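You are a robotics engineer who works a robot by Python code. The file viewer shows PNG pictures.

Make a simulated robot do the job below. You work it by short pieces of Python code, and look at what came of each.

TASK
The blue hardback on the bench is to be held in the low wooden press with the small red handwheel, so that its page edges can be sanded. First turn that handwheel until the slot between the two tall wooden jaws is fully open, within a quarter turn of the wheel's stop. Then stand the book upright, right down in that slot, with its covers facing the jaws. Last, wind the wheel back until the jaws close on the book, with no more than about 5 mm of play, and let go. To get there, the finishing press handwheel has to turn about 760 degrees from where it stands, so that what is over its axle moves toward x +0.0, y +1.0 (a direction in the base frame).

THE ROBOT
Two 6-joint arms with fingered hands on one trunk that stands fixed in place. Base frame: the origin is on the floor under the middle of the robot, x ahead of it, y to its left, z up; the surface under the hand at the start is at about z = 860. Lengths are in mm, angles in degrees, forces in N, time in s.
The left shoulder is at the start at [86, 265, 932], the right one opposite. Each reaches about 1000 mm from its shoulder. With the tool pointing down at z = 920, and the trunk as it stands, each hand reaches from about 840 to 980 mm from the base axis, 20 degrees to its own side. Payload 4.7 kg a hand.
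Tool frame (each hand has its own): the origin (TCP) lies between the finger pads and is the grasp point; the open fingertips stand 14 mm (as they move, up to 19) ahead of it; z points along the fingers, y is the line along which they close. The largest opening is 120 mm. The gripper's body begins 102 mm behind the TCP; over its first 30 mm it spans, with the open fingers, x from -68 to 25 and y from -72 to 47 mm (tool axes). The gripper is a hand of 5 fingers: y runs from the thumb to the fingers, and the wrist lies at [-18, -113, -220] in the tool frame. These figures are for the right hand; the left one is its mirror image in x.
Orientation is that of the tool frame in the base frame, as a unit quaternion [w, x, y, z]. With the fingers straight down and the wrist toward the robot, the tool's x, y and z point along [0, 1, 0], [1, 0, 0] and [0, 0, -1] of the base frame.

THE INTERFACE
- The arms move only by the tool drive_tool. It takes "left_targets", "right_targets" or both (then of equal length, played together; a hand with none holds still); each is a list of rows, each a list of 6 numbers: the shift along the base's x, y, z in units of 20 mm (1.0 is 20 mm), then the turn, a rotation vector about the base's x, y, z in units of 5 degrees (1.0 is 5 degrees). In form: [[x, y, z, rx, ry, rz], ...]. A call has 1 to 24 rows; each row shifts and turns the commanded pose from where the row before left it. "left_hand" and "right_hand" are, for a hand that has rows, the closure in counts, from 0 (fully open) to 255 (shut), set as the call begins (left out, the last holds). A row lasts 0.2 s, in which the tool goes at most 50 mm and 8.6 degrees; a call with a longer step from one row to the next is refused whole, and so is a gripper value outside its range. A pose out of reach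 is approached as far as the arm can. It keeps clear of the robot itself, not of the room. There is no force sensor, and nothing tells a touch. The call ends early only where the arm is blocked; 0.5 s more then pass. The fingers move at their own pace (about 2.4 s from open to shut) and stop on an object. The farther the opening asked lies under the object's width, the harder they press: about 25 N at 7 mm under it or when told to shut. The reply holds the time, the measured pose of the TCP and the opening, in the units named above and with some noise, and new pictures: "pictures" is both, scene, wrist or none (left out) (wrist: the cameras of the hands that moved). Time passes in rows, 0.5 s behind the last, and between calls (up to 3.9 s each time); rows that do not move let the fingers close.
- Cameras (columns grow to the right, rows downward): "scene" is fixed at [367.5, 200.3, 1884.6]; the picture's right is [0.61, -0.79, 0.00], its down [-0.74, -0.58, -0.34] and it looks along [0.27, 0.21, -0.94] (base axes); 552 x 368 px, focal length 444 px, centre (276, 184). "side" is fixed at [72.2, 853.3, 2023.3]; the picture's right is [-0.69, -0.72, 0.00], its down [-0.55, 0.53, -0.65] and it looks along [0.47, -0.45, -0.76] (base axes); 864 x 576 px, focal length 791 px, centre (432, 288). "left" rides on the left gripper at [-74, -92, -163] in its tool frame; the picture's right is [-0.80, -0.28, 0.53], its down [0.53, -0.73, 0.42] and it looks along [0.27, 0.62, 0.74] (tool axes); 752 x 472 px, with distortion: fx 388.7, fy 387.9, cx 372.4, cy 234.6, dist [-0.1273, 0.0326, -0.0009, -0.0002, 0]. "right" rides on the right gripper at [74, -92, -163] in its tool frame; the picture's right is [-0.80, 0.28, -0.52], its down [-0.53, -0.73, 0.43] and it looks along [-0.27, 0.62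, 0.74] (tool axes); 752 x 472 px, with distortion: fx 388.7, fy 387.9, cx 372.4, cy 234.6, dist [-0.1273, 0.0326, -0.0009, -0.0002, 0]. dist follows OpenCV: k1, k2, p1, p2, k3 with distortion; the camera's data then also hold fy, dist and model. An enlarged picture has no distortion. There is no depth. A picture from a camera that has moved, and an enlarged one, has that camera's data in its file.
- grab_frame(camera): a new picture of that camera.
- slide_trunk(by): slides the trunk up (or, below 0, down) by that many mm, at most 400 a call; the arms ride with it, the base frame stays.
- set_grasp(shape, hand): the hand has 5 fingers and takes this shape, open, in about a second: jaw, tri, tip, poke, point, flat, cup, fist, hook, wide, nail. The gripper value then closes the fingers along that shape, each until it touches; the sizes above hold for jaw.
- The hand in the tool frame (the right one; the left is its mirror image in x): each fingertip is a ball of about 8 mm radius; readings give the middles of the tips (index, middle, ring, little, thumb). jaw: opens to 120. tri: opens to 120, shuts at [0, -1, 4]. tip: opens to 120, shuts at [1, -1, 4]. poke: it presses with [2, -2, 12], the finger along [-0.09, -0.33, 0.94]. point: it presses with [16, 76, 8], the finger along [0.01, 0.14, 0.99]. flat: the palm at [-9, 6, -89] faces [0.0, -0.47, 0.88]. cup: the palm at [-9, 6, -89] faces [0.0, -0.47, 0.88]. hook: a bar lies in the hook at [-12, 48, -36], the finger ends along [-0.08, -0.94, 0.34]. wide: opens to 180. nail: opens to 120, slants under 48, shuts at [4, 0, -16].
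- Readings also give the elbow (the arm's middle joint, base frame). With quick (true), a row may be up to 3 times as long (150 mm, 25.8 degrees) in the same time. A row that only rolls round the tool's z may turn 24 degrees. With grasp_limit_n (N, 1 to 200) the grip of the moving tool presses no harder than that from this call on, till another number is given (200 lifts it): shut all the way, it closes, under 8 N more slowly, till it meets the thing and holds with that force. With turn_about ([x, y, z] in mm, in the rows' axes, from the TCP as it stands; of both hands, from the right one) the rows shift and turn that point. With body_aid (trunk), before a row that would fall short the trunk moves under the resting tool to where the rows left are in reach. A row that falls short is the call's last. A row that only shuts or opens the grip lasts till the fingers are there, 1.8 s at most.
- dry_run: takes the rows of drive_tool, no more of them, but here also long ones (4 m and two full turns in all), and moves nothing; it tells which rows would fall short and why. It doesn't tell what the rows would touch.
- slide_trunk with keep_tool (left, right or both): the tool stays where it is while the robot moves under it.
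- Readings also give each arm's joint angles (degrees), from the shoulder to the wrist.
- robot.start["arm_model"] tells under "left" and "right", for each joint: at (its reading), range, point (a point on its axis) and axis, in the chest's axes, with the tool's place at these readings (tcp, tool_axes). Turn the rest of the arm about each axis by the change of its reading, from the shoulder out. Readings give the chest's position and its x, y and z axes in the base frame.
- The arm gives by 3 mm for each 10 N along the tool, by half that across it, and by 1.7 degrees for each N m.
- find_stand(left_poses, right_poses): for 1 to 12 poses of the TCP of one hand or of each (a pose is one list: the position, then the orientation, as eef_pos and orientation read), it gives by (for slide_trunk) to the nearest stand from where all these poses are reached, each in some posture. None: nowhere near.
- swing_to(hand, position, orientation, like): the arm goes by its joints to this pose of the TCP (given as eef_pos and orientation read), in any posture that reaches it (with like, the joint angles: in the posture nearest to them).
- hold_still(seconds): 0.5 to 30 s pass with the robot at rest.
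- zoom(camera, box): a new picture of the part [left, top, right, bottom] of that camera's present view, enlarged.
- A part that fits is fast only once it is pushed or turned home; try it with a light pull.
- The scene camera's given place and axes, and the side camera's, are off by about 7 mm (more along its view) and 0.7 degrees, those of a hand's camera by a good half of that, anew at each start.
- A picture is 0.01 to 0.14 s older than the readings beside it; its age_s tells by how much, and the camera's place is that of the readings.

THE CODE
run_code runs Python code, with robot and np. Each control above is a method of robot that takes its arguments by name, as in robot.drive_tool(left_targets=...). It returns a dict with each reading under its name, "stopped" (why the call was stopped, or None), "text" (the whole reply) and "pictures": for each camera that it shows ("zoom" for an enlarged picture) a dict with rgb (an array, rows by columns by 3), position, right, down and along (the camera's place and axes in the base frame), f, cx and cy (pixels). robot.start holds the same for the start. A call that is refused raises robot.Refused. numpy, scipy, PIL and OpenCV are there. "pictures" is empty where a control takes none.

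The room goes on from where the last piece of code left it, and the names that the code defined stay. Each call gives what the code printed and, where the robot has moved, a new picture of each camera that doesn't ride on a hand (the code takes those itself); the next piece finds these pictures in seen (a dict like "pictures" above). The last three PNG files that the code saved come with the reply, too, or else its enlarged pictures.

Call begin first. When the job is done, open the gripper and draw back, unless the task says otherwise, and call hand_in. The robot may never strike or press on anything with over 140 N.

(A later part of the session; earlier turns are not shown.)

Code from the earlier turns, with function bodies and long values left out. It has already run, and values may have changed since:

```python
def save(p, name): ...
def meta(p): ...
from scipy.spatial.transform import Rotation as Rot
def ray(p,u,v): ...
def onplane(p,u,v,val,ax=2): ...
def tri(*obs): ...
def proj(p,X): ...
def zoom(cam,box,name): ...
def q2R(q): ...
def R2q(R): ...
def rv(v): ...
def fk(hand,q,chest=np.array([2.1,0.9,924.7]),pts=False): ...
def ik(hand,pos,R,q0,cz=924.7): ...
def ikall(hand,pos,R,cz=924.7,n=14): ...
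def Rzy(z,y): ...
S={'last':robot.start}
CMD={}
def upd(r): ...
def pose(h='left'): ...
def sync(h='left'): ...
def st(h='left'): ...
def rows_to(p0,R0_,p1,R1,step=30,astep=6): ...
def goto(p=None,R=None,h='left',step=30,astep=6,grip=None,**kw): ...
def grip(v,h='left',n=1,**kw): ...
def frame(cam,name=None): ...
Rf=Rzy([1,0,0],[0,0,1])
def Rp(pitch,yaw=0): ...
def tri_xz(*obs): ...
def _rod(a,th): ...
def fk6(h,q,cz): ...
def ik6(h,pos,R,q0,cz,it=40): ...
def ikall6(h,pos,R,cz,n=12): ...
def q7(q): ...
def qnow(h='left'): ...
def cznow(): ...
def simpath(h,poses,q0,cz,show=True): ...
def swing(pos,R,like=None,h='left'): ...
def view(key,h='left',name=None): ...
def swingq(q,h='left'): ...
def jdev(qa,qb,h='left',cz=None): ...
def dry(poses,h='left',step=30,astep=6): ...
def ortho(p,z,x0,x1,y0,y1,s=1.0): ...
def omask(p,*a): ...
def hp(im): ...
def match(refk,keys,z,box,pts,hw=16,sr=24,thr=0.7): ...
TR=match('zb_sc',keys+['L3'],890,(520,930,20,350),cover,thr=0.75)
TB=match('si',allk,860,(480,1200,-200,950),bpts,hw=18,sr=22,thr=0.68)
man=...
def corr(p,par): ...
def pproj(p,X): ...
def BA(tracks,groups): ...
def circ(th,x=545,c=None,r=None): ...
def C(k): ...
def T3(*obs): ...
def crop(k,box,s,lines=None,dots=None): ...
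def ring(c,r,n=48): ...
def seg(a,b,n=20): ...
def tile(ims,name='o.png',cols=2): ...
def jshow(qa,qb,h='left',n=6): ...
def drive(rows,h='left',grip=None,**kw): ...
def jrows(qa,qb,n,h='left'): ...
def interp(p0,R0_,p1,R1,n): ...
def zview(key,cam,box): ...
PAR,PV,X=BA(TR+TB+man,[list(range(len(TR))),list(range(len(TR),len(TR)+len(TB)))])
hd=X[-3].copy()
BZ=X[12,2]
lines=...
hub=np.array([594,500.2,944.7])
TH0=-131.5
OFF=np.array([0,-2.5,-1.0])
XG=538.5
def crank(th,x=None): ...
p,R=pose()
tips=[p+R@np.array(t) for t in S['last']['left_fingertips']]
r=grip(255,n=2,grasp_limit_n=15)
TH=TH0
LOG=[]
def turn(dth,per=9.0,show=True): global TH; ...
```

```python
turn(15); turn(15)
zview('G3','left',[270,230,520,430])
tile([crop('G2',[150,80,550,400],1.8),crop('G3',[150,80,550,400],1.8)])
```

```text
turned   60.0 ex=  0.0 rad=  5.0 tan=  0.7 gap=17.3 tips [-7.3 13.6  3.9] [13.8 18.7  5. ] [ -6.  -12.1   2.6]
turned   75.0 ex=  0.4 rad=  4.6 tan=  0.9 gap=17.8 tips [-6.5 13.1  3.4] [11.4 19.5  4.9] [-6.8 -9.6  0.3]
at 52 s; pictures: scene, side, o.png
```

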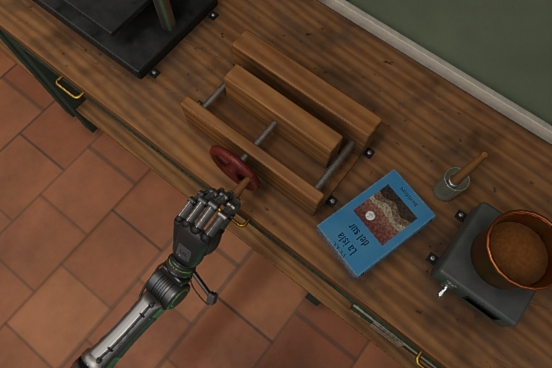

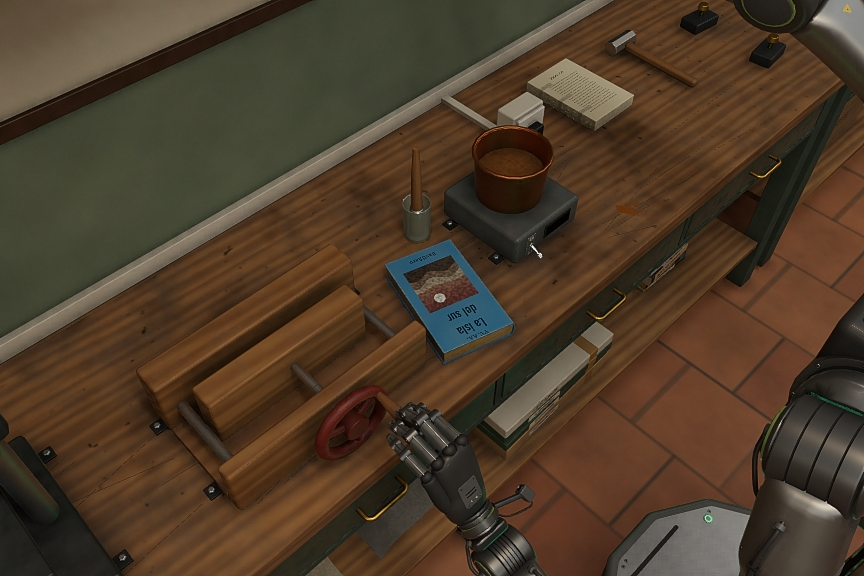

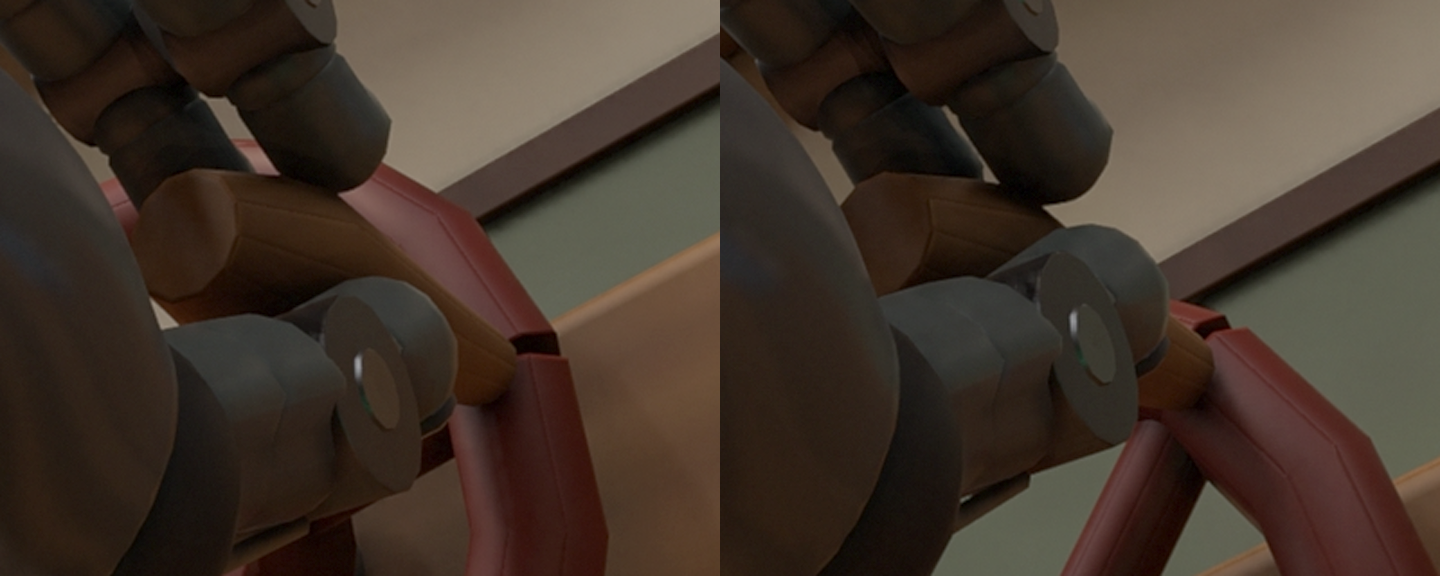

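```python
st()
r=grip(160,n=2); st(); print(r['left_fingertips'])
zview('G4','left',[270,230,520,430])
def Rroll(phi): return rv([-phi,0,0])@Rf      # phi grows with the wheel angle
OFFT=np.array([-2.5,-1.0,0])                   # TCP from handle axis, tool axes
def cpose(th,phi,x=None):
    R=Rroll(phi); return circ(th,XG if x is None else x)+R@OFFT,R
for th in (0,90,180,270):
    print('th',th); q0=ik6('left',*cpose(th,0),qnow(),cznow())[0]
    for sg in (1,-1):
        o=simpath('left',[cpose(th,sg*f) for f in (15,30,45,60,75)],q0,cznow(),False); print('  ',sg,[ (np.round(a[0]).astype(int).tolist(),round(a[1])) for a in o[2:]])
def hlines(th):
    c=circ(th,521); return [ring(c,7.5),ring(c+[20,0,0],12),ring(c+[79,0,0],5)]
tile([crop('G0',[150,80,550,400],1.8,hlines(TH0)),crop('G4',[150,80,550,400],1.8,hlines(TH))])
```

```text
t=51.6 left p=[538.9 442.7 981.2] z=[1.0, 0.001, 0.005] y=[-0.005, 0.005, 1.0] gap=17.8 q=[-14.6  27.8 106.7  32.2  36.8  -5.6] chest=1263.4 err=[ 0.4 -3.3  3.3] rerr=[-0.3 -0.3  0.1]
t=53.3 left p=[538.5 445.8 977. ] z=[1.0, 0.002, -0.0] y=[-0.0, 0.002, 1.0] gap=44.9 q=[-14.8  27.9 106.3  32.1  36.9  -5.7] chest=1263.9 err=[ 0.  -0.2 -0.9] rerr=[-0.1  0.   0.1]
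[[-6.7, 30.4, 5.2], [13.3, 31.8, 5.4], [33.3, 31.4, 0.1], [51.2, 33.7, -15.1], [-0.5, -31.1, 4.6]]
th 0
   1 [([-14, 27, 116, 87, 37, -20], 0), ([-14, 25, 120, 105, 40, -27], 0), ([-13, 24, 125, 122, 46, -31], 0)]
   -1 [([-16, 50, 102, 15, 40, -13], 0), ([-17, 55, 104, 8, 37, -17], 0), ([-18, 60, 106, 0, 33, -20], 0)]
th 90
   1 [([-14, 31, 101, 73, 41, 3], 0), ([-15, 30, 106, 92, 40, -3], 0), ([-15, 30, 112, 112, 42, -10], 0)]
   -1 [([-13, 48, 84, 8, 54, -7], 0), ([-14, 52, 86, 1, 52, -12], 0), ([-15, 56, 89, -6, 48, -17], 0)]
th 180
   1 [([-13, 19, 95, 56, 41, 11], 0), ([-14, 17, 100, 73, 38, 6], 0), ([-14, 16, 106, 93, 37, -2], 0)]
   -1 [([-11, 38, 83, -2, 55, -7], 0), ([-12, 41, 85, -9, 51, -12], 0), ([-13, 45, 89, -18, 46, -16], 0)]
th 270
   1 [([-15, 13, 109, 64, 34, -7], 0), ([-14, 10, 114, 83, 33, -16], 0), ([-14, 8, 118, 104, 36, -25], 0)]
   -1 [([-15, 37, 101, -2, 39, -8], 0), ([-15, 41, 103, -11, 36, -10], 0), ([-16, 45, 106, -22, 32, -10], 0)]
at 53 s; pictures: scene, side, o.png
```

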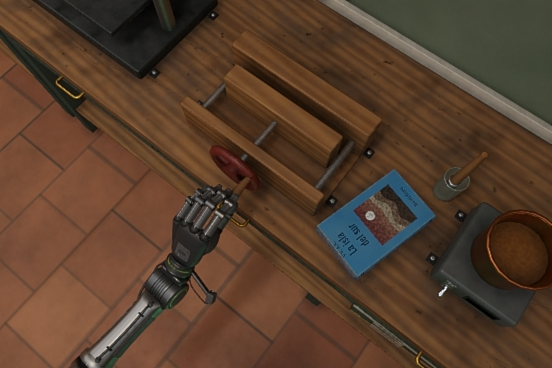

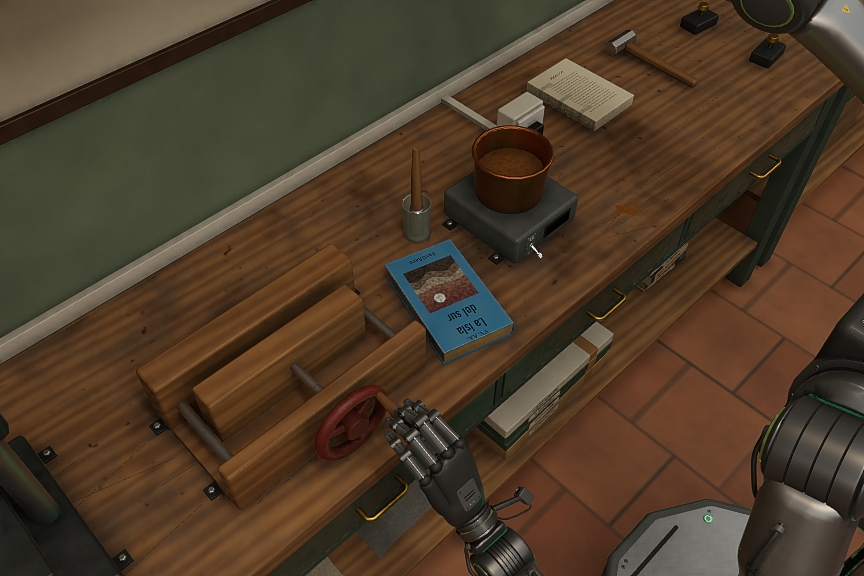

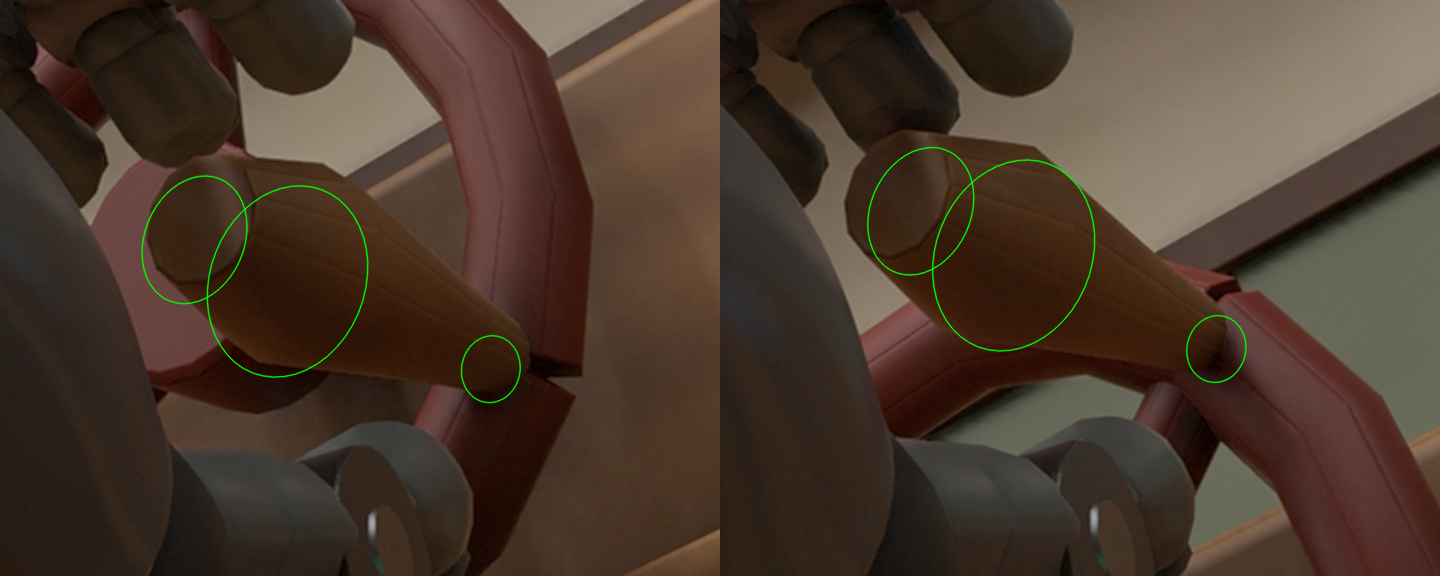

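```python
TH=TH0+77; PHI=0; hub=np.array([594,500.2,945.3])
def path(poses,**kw):
    p,R=CMD['left']; rows=[]
    for p1,R1 in poses:
        rows+=rows_to(p,R,p1,R1,45,8.5); p,R=np.array(p1,float),R1
    return drive(rows,**kw)
def report(tag=''):
    r=S['last']; e=pose()[0]-CMD['left'][0]; a=np.radians(TH); er=np.array([0,np.sin(a),np.cos(a)]); et=np.array([0,np.cos(a),-np.sin(a)])
    tp=np.array(r['left_fingertips']); re=np.degrees(Rot.from_matrix(pose()[1]@CMD['left'][1].T).as_rotvec())
    print(f"{tag:6s} turned {TH-TH0:6.1f} phi={PHI:4.0f} ex={e[0]:5.1f} rad={e@er:5.1f} tan={e@et:5.1f} rerr={re} gap={r['left_finger_gap']}",tp[0],tp[1],tp[4])
    return e@et,e@er
def reroll(phi):
    global PHI
    n=max(1,int(np.ceil(abs(phi-PHI)/8)))
    path([cpose(TH,f) for f in np.linspace(PHI,phi,n+1)[1:]]); PHI=phi
def stroke(d,per=6.0,tag='turn'):
    global TH,PHI
    n=max(1,int(np.ceil(abs(d)/per-1e-6)))
    path([cpose(TH+s,PHI+s) for s in np.linspace(0,d,n+1)[1:]]); TH+=d; PHI+=d
    return report(tag)
reroll(-60); report('open')
grip(255,n=2,grasp_limit_n=15); report('shut')
for i in range(3): stroke(40)
zview('G5','left',[270,230,520,430])
grip(160,n=2); report('open')
zview('G6','left',[270,230,520,430])
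tile([crop('G5',[150,80,550,400],1.8,hlines(TH)),crop('G6',[150,80,550,400],1.8,hlines(TH))])
```

```text
open   turned   77.0 phi= -60 ex=  0.6 rad=  0.4 tan=  0.4 rerr=[ 0.1 -0.  -0.1] gap=45.0 [-6.7 30.4  5.2] [13.3 31.8  5.4] [  0.2 -32.4   4. ]
shut   turned   77.0 phi= -60 ex=  1.0 rad=  0.9 tan=  0.3 rerr=[-0.1 -0.  -0.1] gap=15.9 [-7.5 13.8  4.7] [13.5 17.9  4.9] [ -1.  -17.7   3.5]
turn   turned  117.0 phi= -20 ex=  0.1 rad= -0.6 tan=  0.3 rerr=[-0.1 -0.  -0. ] gap=15.4 [-7.5 13.8  4.7] [13.5 17.9  4.9] [ -1.  -17.7   3.5]
turn   turned  157.0 phi=  20 ex=  0.0 rad=  0.6 tan=  2.1 rerr=[0.  0.1 0.2] gap=15.5 [-7.5 13.8  4.7] [13.5 17.9  4.9] [ -1.  -17.7   3.5]
turn   turned  197.0 phi=  60 ex= -0.5 rad=  1.0 tan= -0.2 rerr=[-0.2  0.1 -0.1] gap=15.5 [-7.5 13.8  4.7] [12.6 17.9  4.4] [ -1.  -17.7   3.5]
open   turned  197.0 phi=  60 ex= -1.1 rad=  0.0 tan= -1.0 rerr=[-0.1  0.2 -0.2] gap=45.0 [-7.8 31.9  5.5] [12.9 30.4  5.2] [  0.1 -31.9   3. ]
at 66 s; pictures: scene, side, o.png
```

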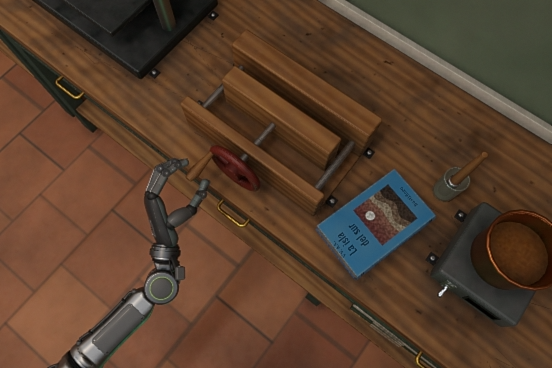

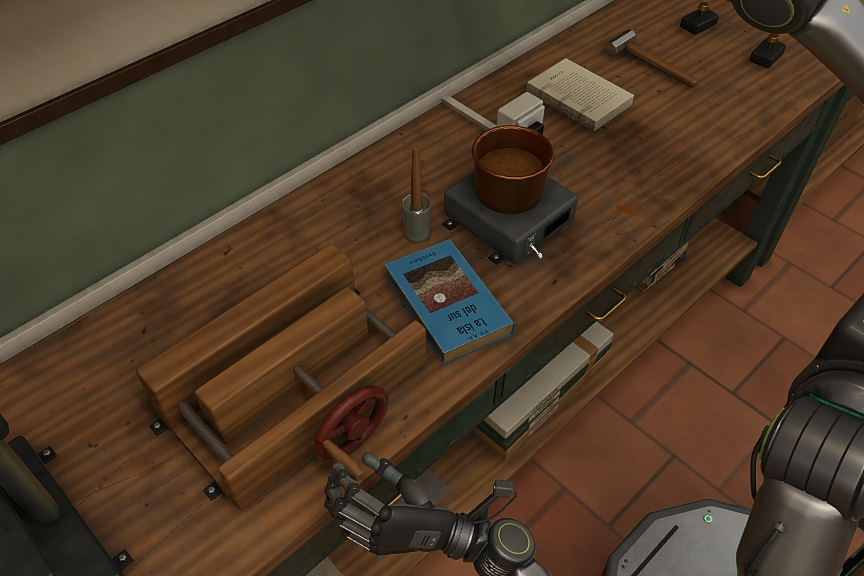

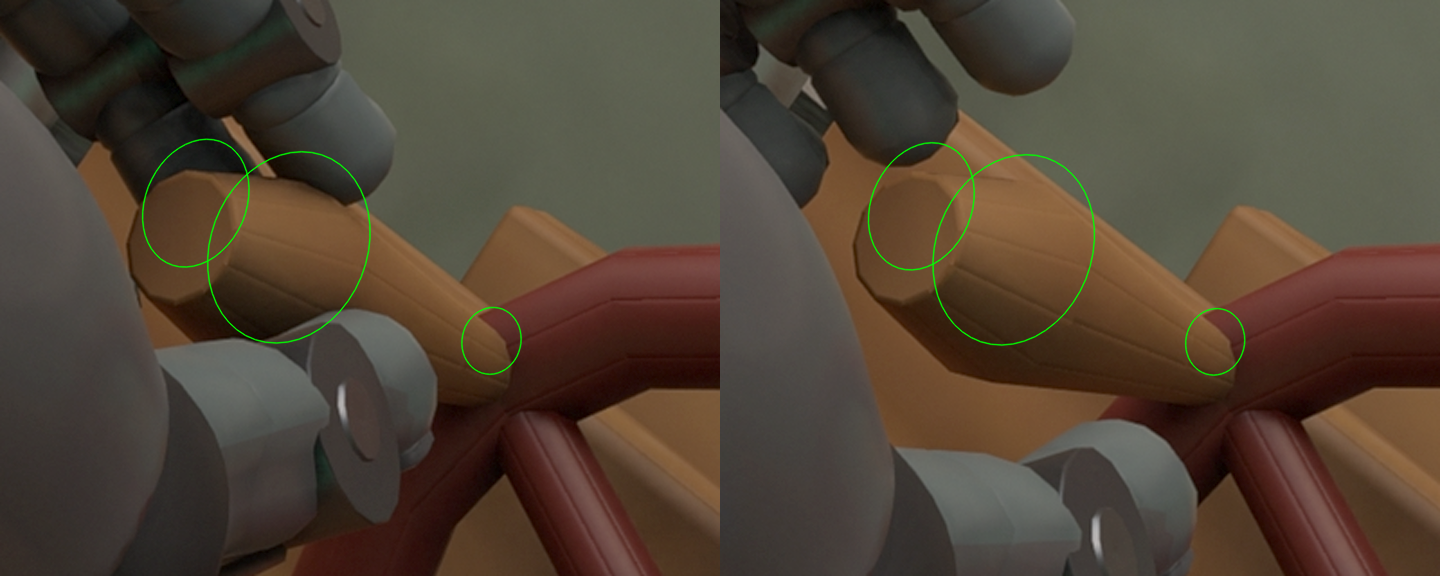

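```python
hub=np.array([594,499.5,945.0]); rad=61.3; TH+=1.5
def cycle(d,parts=3,lim=4.0):
    sg=np.sign(d)
    reroll(-60*sg); grip(255,n=2,grasp_limit_n=15); report('shut')
    for i in range(parts):
        t,r_=stroke(d/parts)
        if abs(t)>lim or abs(r_)>lim: print('HELD BACK'); return False
    grip(160,n=2); return True
ims=[]
for k in range(2):
    if not cycle(120): break
    zview('G','left',[270,230,520,430]); ims.append(crop('G',[150,80,550,400],1.8,hlines(TH)))
tile(ims)
```

```text
shut   turned  198.5 phi= -60 ex= -0.9 rad= -1.0 tan= -0.3 rerr=[0.2 0.  0.2] gap=14.3 [-7.4 14.6  6.1] [12.9 16.2  4.4] [  0.4 -20.1   4.3]
turn   turned  238.5 phi= -20 ex=  0.6 rad= -0.7 tan= -0.5 rerr=[ 0.2  0.2 -0.2] gap=15.2 [-7.8 13.7  6.3] [12.9 16.2  4.4] [  0.2 -18.7   2.8]
turn   turned  278.5 phi=  20 ex= -0.7 rad= -1.9 tan=  0.1 rerr=[0.2 0.  0.1] gap=15.1 [-7.8 13.7  6.3] [12.9 16.2  4.4] [ -0.6 -19.4   3.5]
turn   turned  318.5 phi=  60 ex= -0.1 rad= -1.4 tan=  0.3 rerr=[ 0.3  0.3 -0. ] gap=15.8 [-8.6 14.6  5.6] [13.8 16.4  3.7] [  0.  -18.9   3.2]
shut   turned  318.5 phi= -60 ex=  0.9 rad= -0.6 tan= -0.3 rerr=[0.3 0.1 0.1] gap=19.8 [-7.7 17.8  3.6] [12.8 16.6  5.1] [  0.1 -17.5   2.3]
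turn   turned  358.5 phi= -20 ex=  0.1 rad= -1.1 tan=  0.6 rerr=[ 0.1  0.3 -0. ] gap=18.5 [-6.8 16.7  4.9] [12.9 16.3  5.5] [  0.1 -17.5   2.3]
turn   turned  398.5 phi=  20 ex= -0.5 rad=  0.7 tan= -1.1 rerr=[0.3 0.1 0.1] gap=18.5 [-6.8 16.7  4.9] [12.9 16.3  5.5] [  0.1 -17.5   2.3]
turn   turned  438.5 phi=  60 ex=  0.4 rad= -0.6 tan= -0.3 rerr=[ 0.1  0.4 -0.3] gap=18.5 [-6.8 16.7  4.9] [12.9 16.3  5.5] [  0.1 -17.5   2.3]
at 92 s; pictures: scene, side, o.png
```

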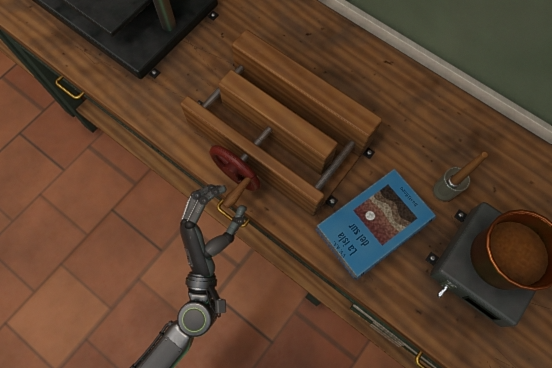

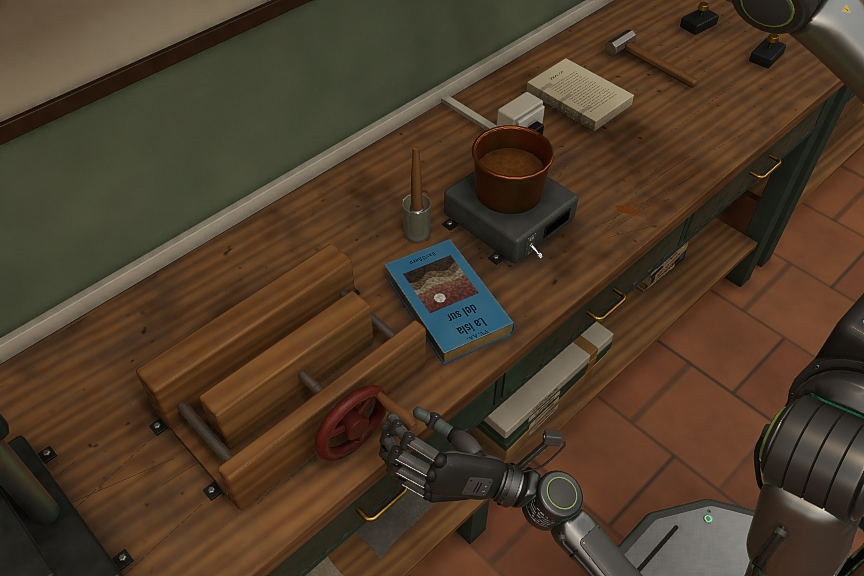

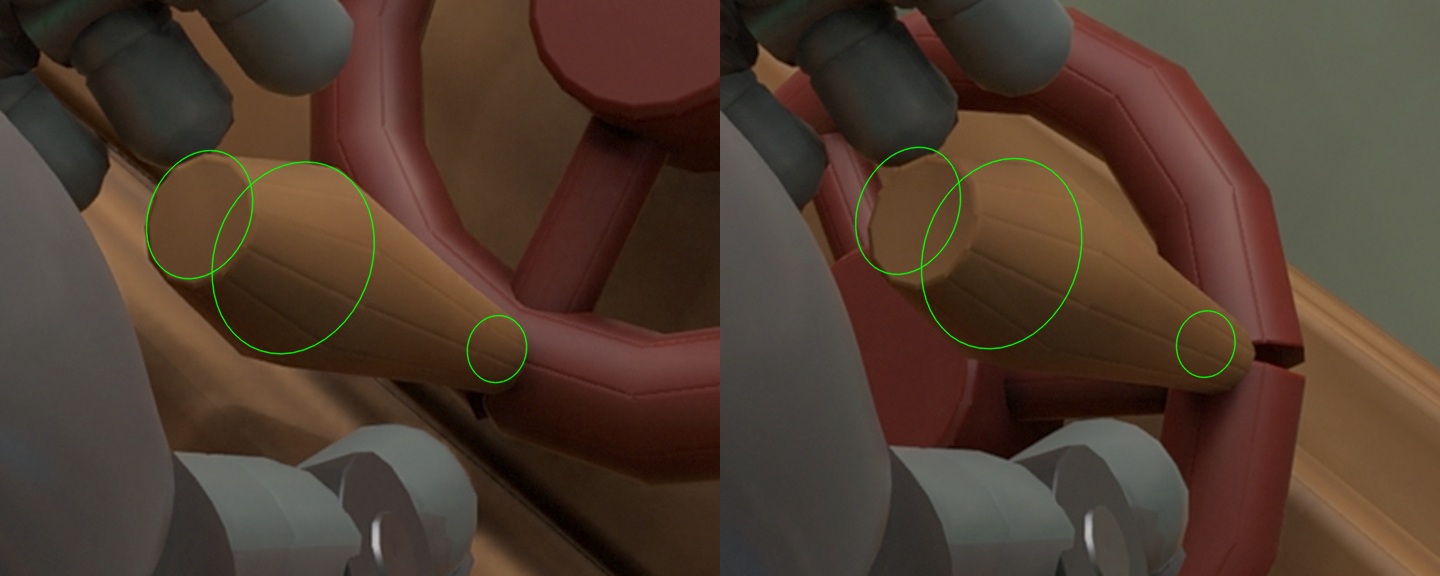

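```python
ims=[]
for k in range(2):
    if not cycle(120): break
    zview('G','left',[270,230,520,430]); ims.append(crop('G',[150,80,550,400],1.8,hlines(TH)))
tile(ims)
```

```text
shut   turned  438.5 phi= -60 ex=  0.4 rad=  1.0 tan= -0.1 rerr=[ 0.3 -0.2  0.2] gap=19.0 [-6.2 16.1  3.6] [14.3 17.1  5.4] [  0.4 -18.9   3.4]
turn   turned  478.5 phi= -20 ex=  1.2 rad= -1.7 tan= -1.0 rerr=[ 0.4 -0.   0.1] gap=17.0 [-8.  17.6  5.4] [14.3 17.1  5.4] [ -0.3 -17.3   2.4]
turn   turned  518.5 phi=  20 ex=  0.5 rad=  0.2 tan= -2.5 rerr=[ 0.4  0.  -0.1] gap=16.5 [-8.  17.6  5.4] [14.3 17.1  5.4] [  0.3 -18.    2.9]
turn   turned  558.5 phi=  60 ex=  0.0 rad= -0.3 tan= -1.1 rerr=[ 0.5  0.1 -0.1] gap=16.8 [-8.  17.6  5.4] [13.2 17.3  5.7] [  0.5 -17.2   3.4]
shut   turned  558.5 phi= -60 ex=  0.0 rad= -1.6 tan=  0.4 rerr=[ 0.3 -0.   0.2] gap=16.4 [-7.5 14.9  5.3] [14.7 16.9  4.8] [ -0.4 -19.1   3.3]
turn   turned  598.5 phi= -20 ex=  0.1 rad= -0.4 tan=  0.5 rerr=[ 0.4  0.2 -0.2] gap=17.1 [-6.9 15.4  4.5] [13.9 17.7  4.6] [  0.6 -18.2   2.5]
turn   turned  638.5 phi=  20 ex=  1.4 rad= -0.6 tan=  1.1 rerr=[0.6 0.2 0. ] gap=17.3 [-8.7 14.9  4.2] [14.3 16.4  5.7] [ -0.5 -17.7   2.9]
turn   turned  678.5 phi=  60 ex=  1.1 rad= -0.4 tan=  1.2 rerr=[ 0.5  0.1 -0.1] gap=16.5 [-7.4 14.7  5. ] [13.7 16.7  5.7] [ -1.1 -18.4   2.9]
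at 120 s; pictures: scene, side, o.png
```

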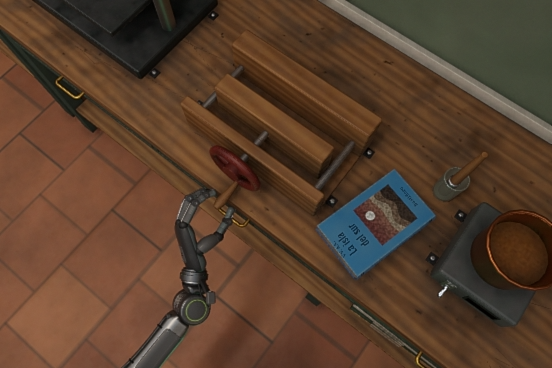

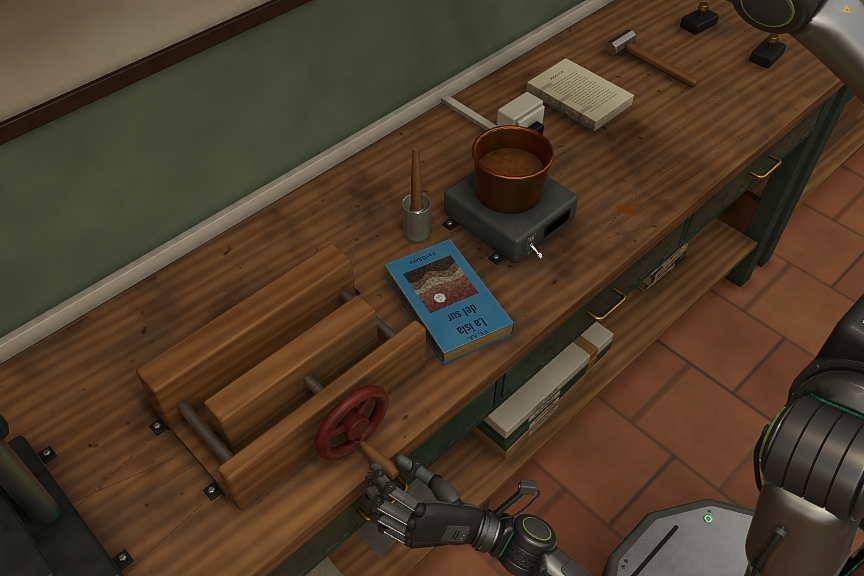

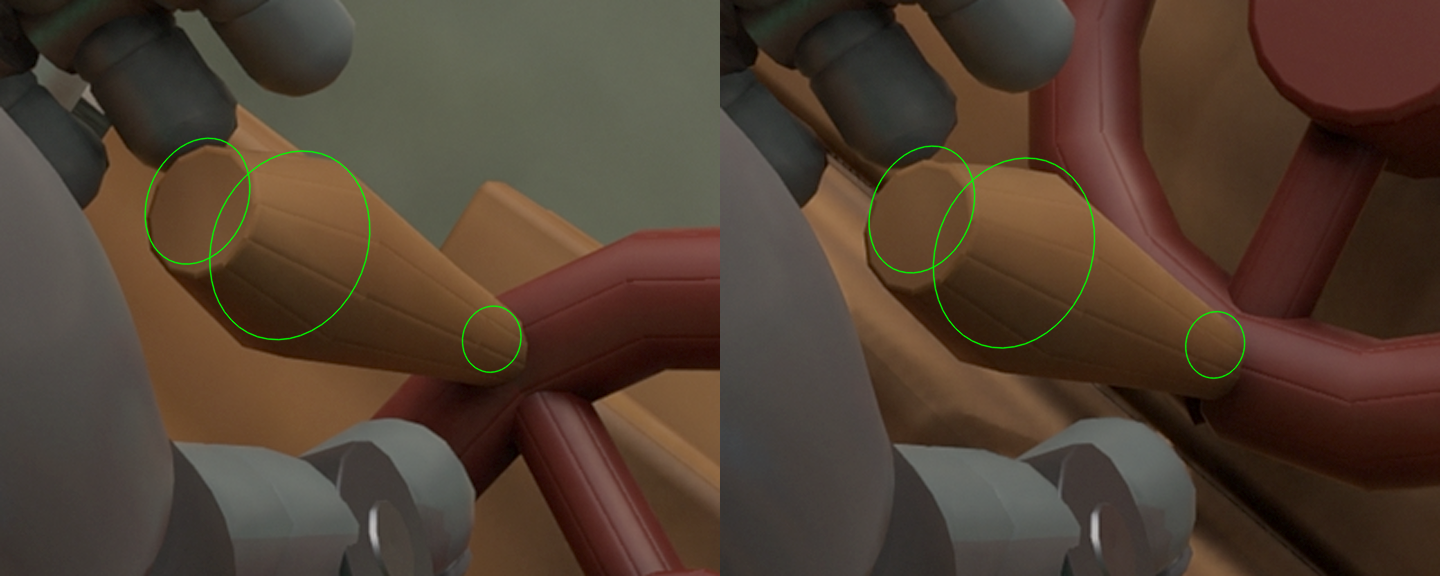

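```python
reroll(-60); grip(255,n=2,grasp_limit_n=15); report('shut')
stroke(26); t0_,_=stroke(26,per=4)
def feel(step,n,lim=3.0,flim=3.0):
    base=np.array(S['last']['left_fingertips'])[[0,1,4]]; e=pose()[0]-CMD['left'][0]; sg=np.sign(step)
    for i in range(n):
        t,r_=stroke(step,per=2,tag='feel'); d=np.array(S['last']['left_fingertips'])[[0,1,4]]-base
        if -sg*t>lim or np.abs(d).max()>flim: print('resistance'); return True
    return False
hit=feel(4,12)
```

```text
shut   turned  678.5 phi= -60 ex= -1.3 rad= -0.2 tan= -0.3 rerr=[0.4 0.1 0.2] gap=15.4 [-6.6 17.   6.3] [13.  17.3  5.2] [ -0.2 -18.    3.2]
turn   turned  704.5 phi= -34 ex= -1.6 rad=  0.7 tan= -1.6 rerr=[0.5 0.3 0.4] gap=14.8 [-6.2 15.9  5.1] [13.5 16.9  4.1] [ -0.2 -18.    3.2]
turn   turned  730.5 phi=  -8 ex= -0.3 rad=  0.0 tan= -1.4 rerr=[0.7 0.1 0. ] gap=14.8 [-6.6 17.2  4.7] [13.1 15.5  4.4] [ -0.2 -18.    3.2]
feel   turned  734.5 phi=  -4 ex= -0.4 rad=  0.1 tan= -1.0 rerr=[ 0.4  0.4 -0. ] gap=14.8 [-6.6 17.2  4.7] [13.1 15.5  4.4] [ -0.2 -18.    3.2]
feel   turned  738.5 phi=   0 ex= -1.9 rad= -0.1 tan= -0.3 rerr=[0.8 0.1 0. ] gap=14.8 [-6.6 17.2  4.7] [13.1 15.5  4.4] [ -0.2 -18.    3.2]
feel   turned  742.5 phi=   4 ex= -0.5 rad= -0.3 tan= -0.1 rerr=[ 0.7  0.3 -0.1] gap=14.8 [-6.8 15.7  5.2] [13.1 15.5  4.4] [  0.7 -19.3   4.2]
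feel   turned  746.5 phi=   8 ex= -0.5 rad= -0.6 tan= -0.9 rerr=[0.5 0.2 0.1] gap=14.8 [-6.8 15.7  5.2] [13.1 15.5  4.4] [  0.7 -19.3   4.2]
feel   turned  750.5 phi=  12 ex= -0.7 rad= -0.2 tan= -0.5 rerr=[0.4 0.1 0.1] gap=14.8 [-6.8 15.7  5.2] [13.1 15.5  4.4] [  0.7 -19.3   4.2]
feel   turned  754.5 phi=  16 ex= -0.3 rad= -0.4 tan= -0.7 rerr=[ 0.7  0.1 -0.1] gap=14.8 [-6.8 15.7  5.2] [13.1 15.5  4.4] [  0.7 -19.3   4.2]
feel   turned  758.5 phi=  20 ex= -0.6 rad=  0.3 tan= -0.3 rerr=[0.5 0.4 0.3] gap=14.7 [-6.8 15.7  5.2] [13.  16.4  4.8] [  0.5 -19.    3.4]
feel   turned  762.5 phi=  24 ex= -1.1 rad=  0.5 tan= -0.2 rerr=[0.4 0.2 0.1] gap=14.7 [-6.8 15.7  5.2] [13.4 16.5  4. ] [  0.3 -18.7   3.9]
feel   turned  766.5 phi=  28 ex= -1.7 rad=  1.4 tan= -4.4 rerr=[ 0.6  0.6 -0. ] gap=14.5 [-6.8 15.   5.3] [13.5 15.8  4.3] [  2.  -20.6   3.7]
resistance
at 137 s; pictures: scene, side
```

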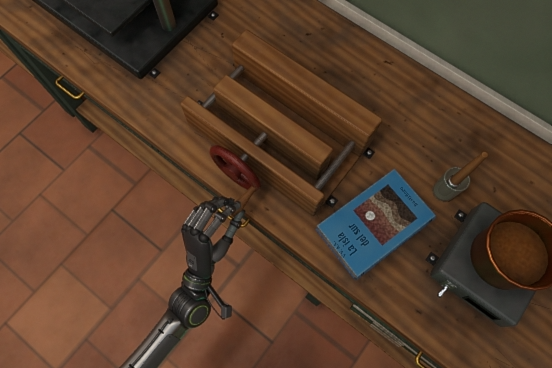

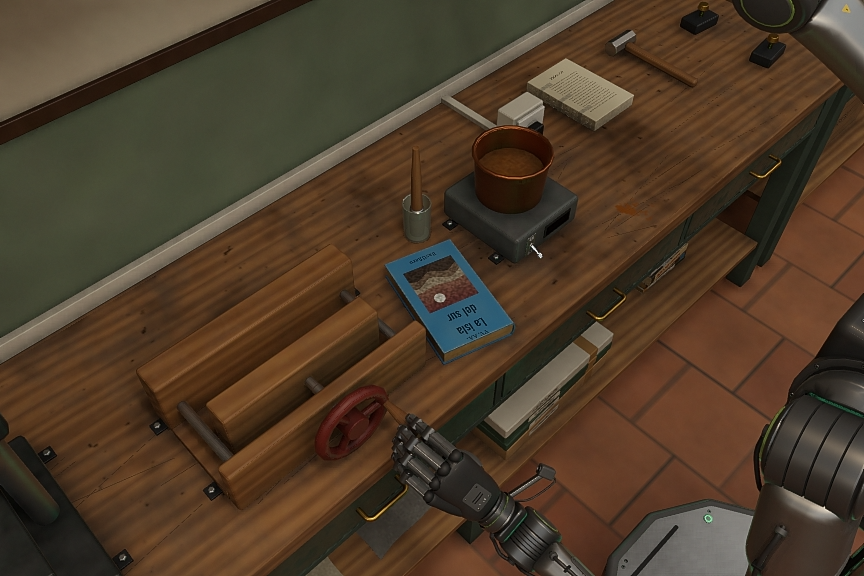

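```python
stroke(-7.5,per=3,tag='ease')
grip(160,n=2); reroll(0); report('open')
goto(cpose(TH,0,460)[0],Rf,step=15); st()
TH_OPEN=TH
robot.hold_still(seconds=2)
zview('G','left',[300,250,560,450])
zview('S1','side',[130,230,450,520]); zview('C1','scene',[165,20,405,240])
def boxl(x0,x1,y0,y1,z0,z1):
    return [seg([x0,y0,z1],[x0,y1,z1]),seg([x1,y0,z1],[x1,y1,z1]),seg([x0,y0,z1],[x1,y0,z1]),seg([x0,y1,z1],[x1,y1,z1])]+[seg([x,y,z0],[x,y,z1]) for x in(x0,x1) for y in (y0,y1)]
tile([crop('G',[0,0,752,472],1,hlines(TH)),crop('S1',[0,0,864,576],1),crop('C1',[0,0,552,368],1.5)])
```

```text
ease   turned  759.0 phi=  20 ex= -0.5 rad= -0.3 tan=  1.5 rerr=[ 0.4  0.1 -0.1] gap=15.1 [-8.8 17.1  5.2] [13.8 17.1  3.6] [ -0.9 -17.1   3.1]
open   turned  759.0 phi=   0 ex= -0.7 rad=  0.2 tan=  0.1 rerr=[0.6 0.2 0.4] gap=44.8 [-6.5 30.9  3.9] [13.7 31.3  3.4] [  0.  -31.4   3.1]
t=143.2 left p=[459.1 436.1 941.3] z=[1.0, 0.006, -0.004] y=[0.004, -0.01, 1.0] gap=44.8 q=[-24.4  25.  107.3  24.3  44.5  -0.6] chest=1263.8 err=[-0.9  0.3 -0. ] rerr=[0.6 0.2 0.3]
at 145 s; pictures: scene, side, o.png
```

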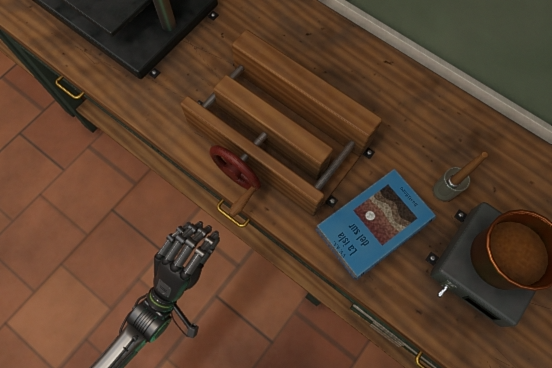

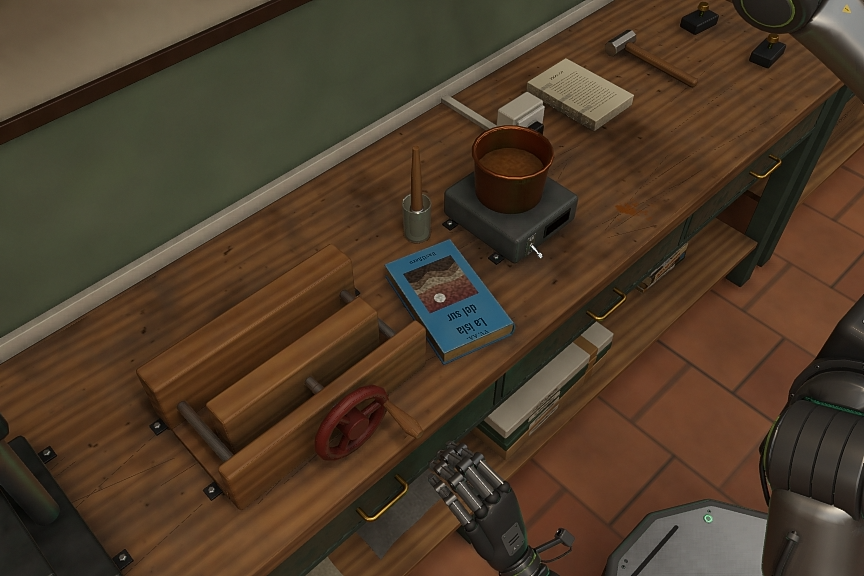

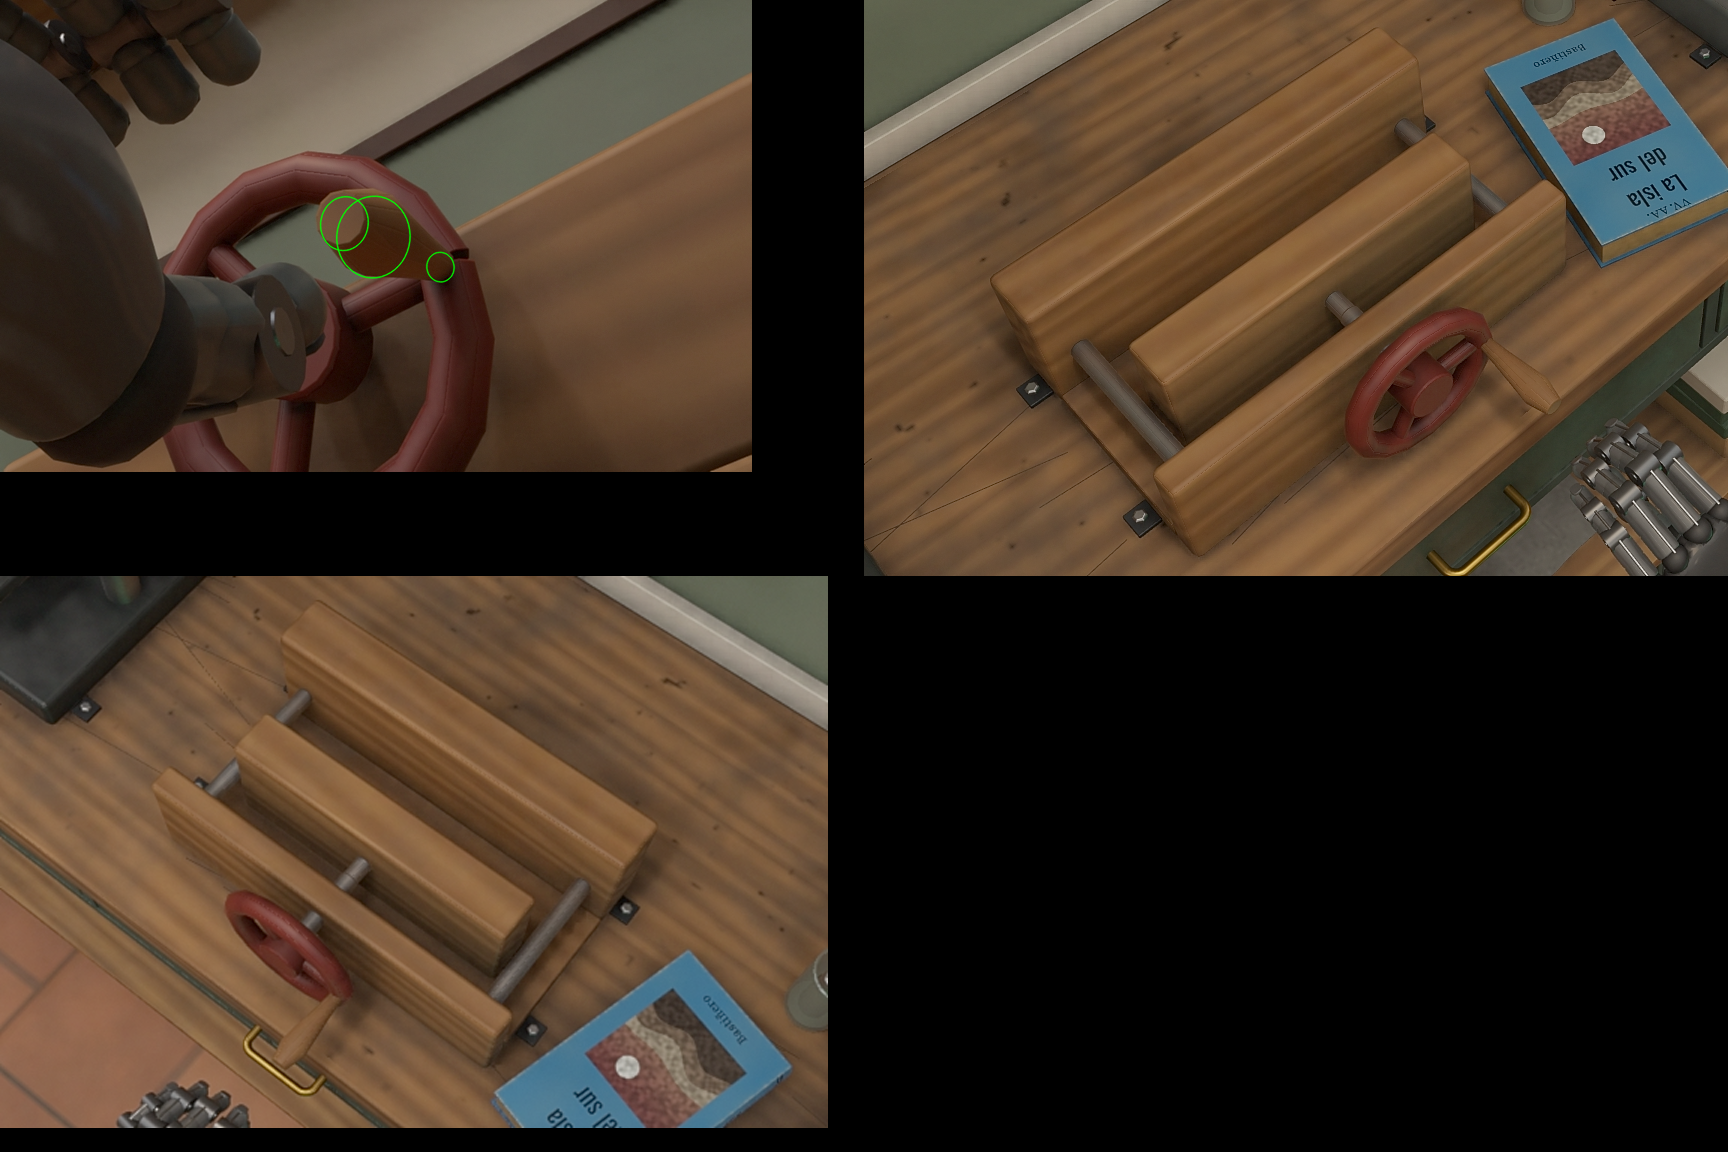

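```python
BK=np.array([T3(('zb_sc',*a),('z3',*b))[0] for a,b in [((91,195),(412,481)),((319,27),(197,161)),((439,165),(431,69)),((210,341),(658,373))]])
print(BK); print('len',np.linalg.norm(BK[1]-BK[0]),np.linalg.norm(BK[2]-BK[3]),'wid',np.linalg.norm(BK[3]-BK[0]),np.linalg.norm(BK[2]-BK[1]))
print('yaw',np.degrees(np.arctan2(*(BK[1]-BK[0])[[1,0]])),np.degrees(np.arctan2(*(BK[2]-BK[3])[[1,0]])), 'ctr',BK.mean(0))
print('bottom',T3(('zb_sc',87,204),('z3',410,520)))
print('screw at jaw now',onplane(C('S1'),1335-864,300,945,2),onplane(C('C1'),362/1.5,(864-576)/1.5,945,2),'before',onplane(C('z2'),437,260,945,2),onplane(C('z1'),260,171,945,2))
print('rods at back jaw',T3(('S1',1079-864,348),('C1',304/1.5,(697-576)/1.5)),T3(('S1',1404-864,128),('C1',581/1.5,(888-576)/1.5)))
JZ=989
L=boxl(839,894,304,696,872,JZ-3)+boxl(720,765,350,650,872,JZ)+boxl(648,674,304,696,860,969)+[seg([839,304,872],[839,696,872]),seg([648,304,872],[894,304,872]),seg([648,696,872],[894,696,872])]
L0_=boxl(839,894,304,696,872,JZ-3)+boxl(761,806,350,650,872,JZ)+boxl(648,674,304,696,860,969)
tile([crop('S1',[0,0,864,576],1,L),crop('C1',[0,0,552,368],1.5,L),crop('L4',[250,0,752,472],1.3,L0_),crop('L5',[250,0,752,472],1.3,L0_)])
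```

```text
[[629.  278.4 893.9]
 [856.  214.5 894.6]
 [816.   77.9 895.3]
 [592.8 141.9 890.7]]
len 235.8234509119057 232.2399621081609 wid 141.25484062502068 142.33780242788632
yaw -15.721793982312805 -15.999627573807475 ctr [723.5 178.2 893.6]
bottom (array([629.5, 279.1, 861.2]), [0.3, 0.3])
screw at jaw now [716.8 499.6 945. ] [717.3 500.4 945. ] before [760.4 500.6 945. ] [759.1 500.  945. ]
rods at back jaw (array([838.1, 670.5, 921. ]), [1.4, 1.4]) (array([834.9, 329.5, 919.7]), [0.5, 0.5])
at 145 s; pictures: o.png
```

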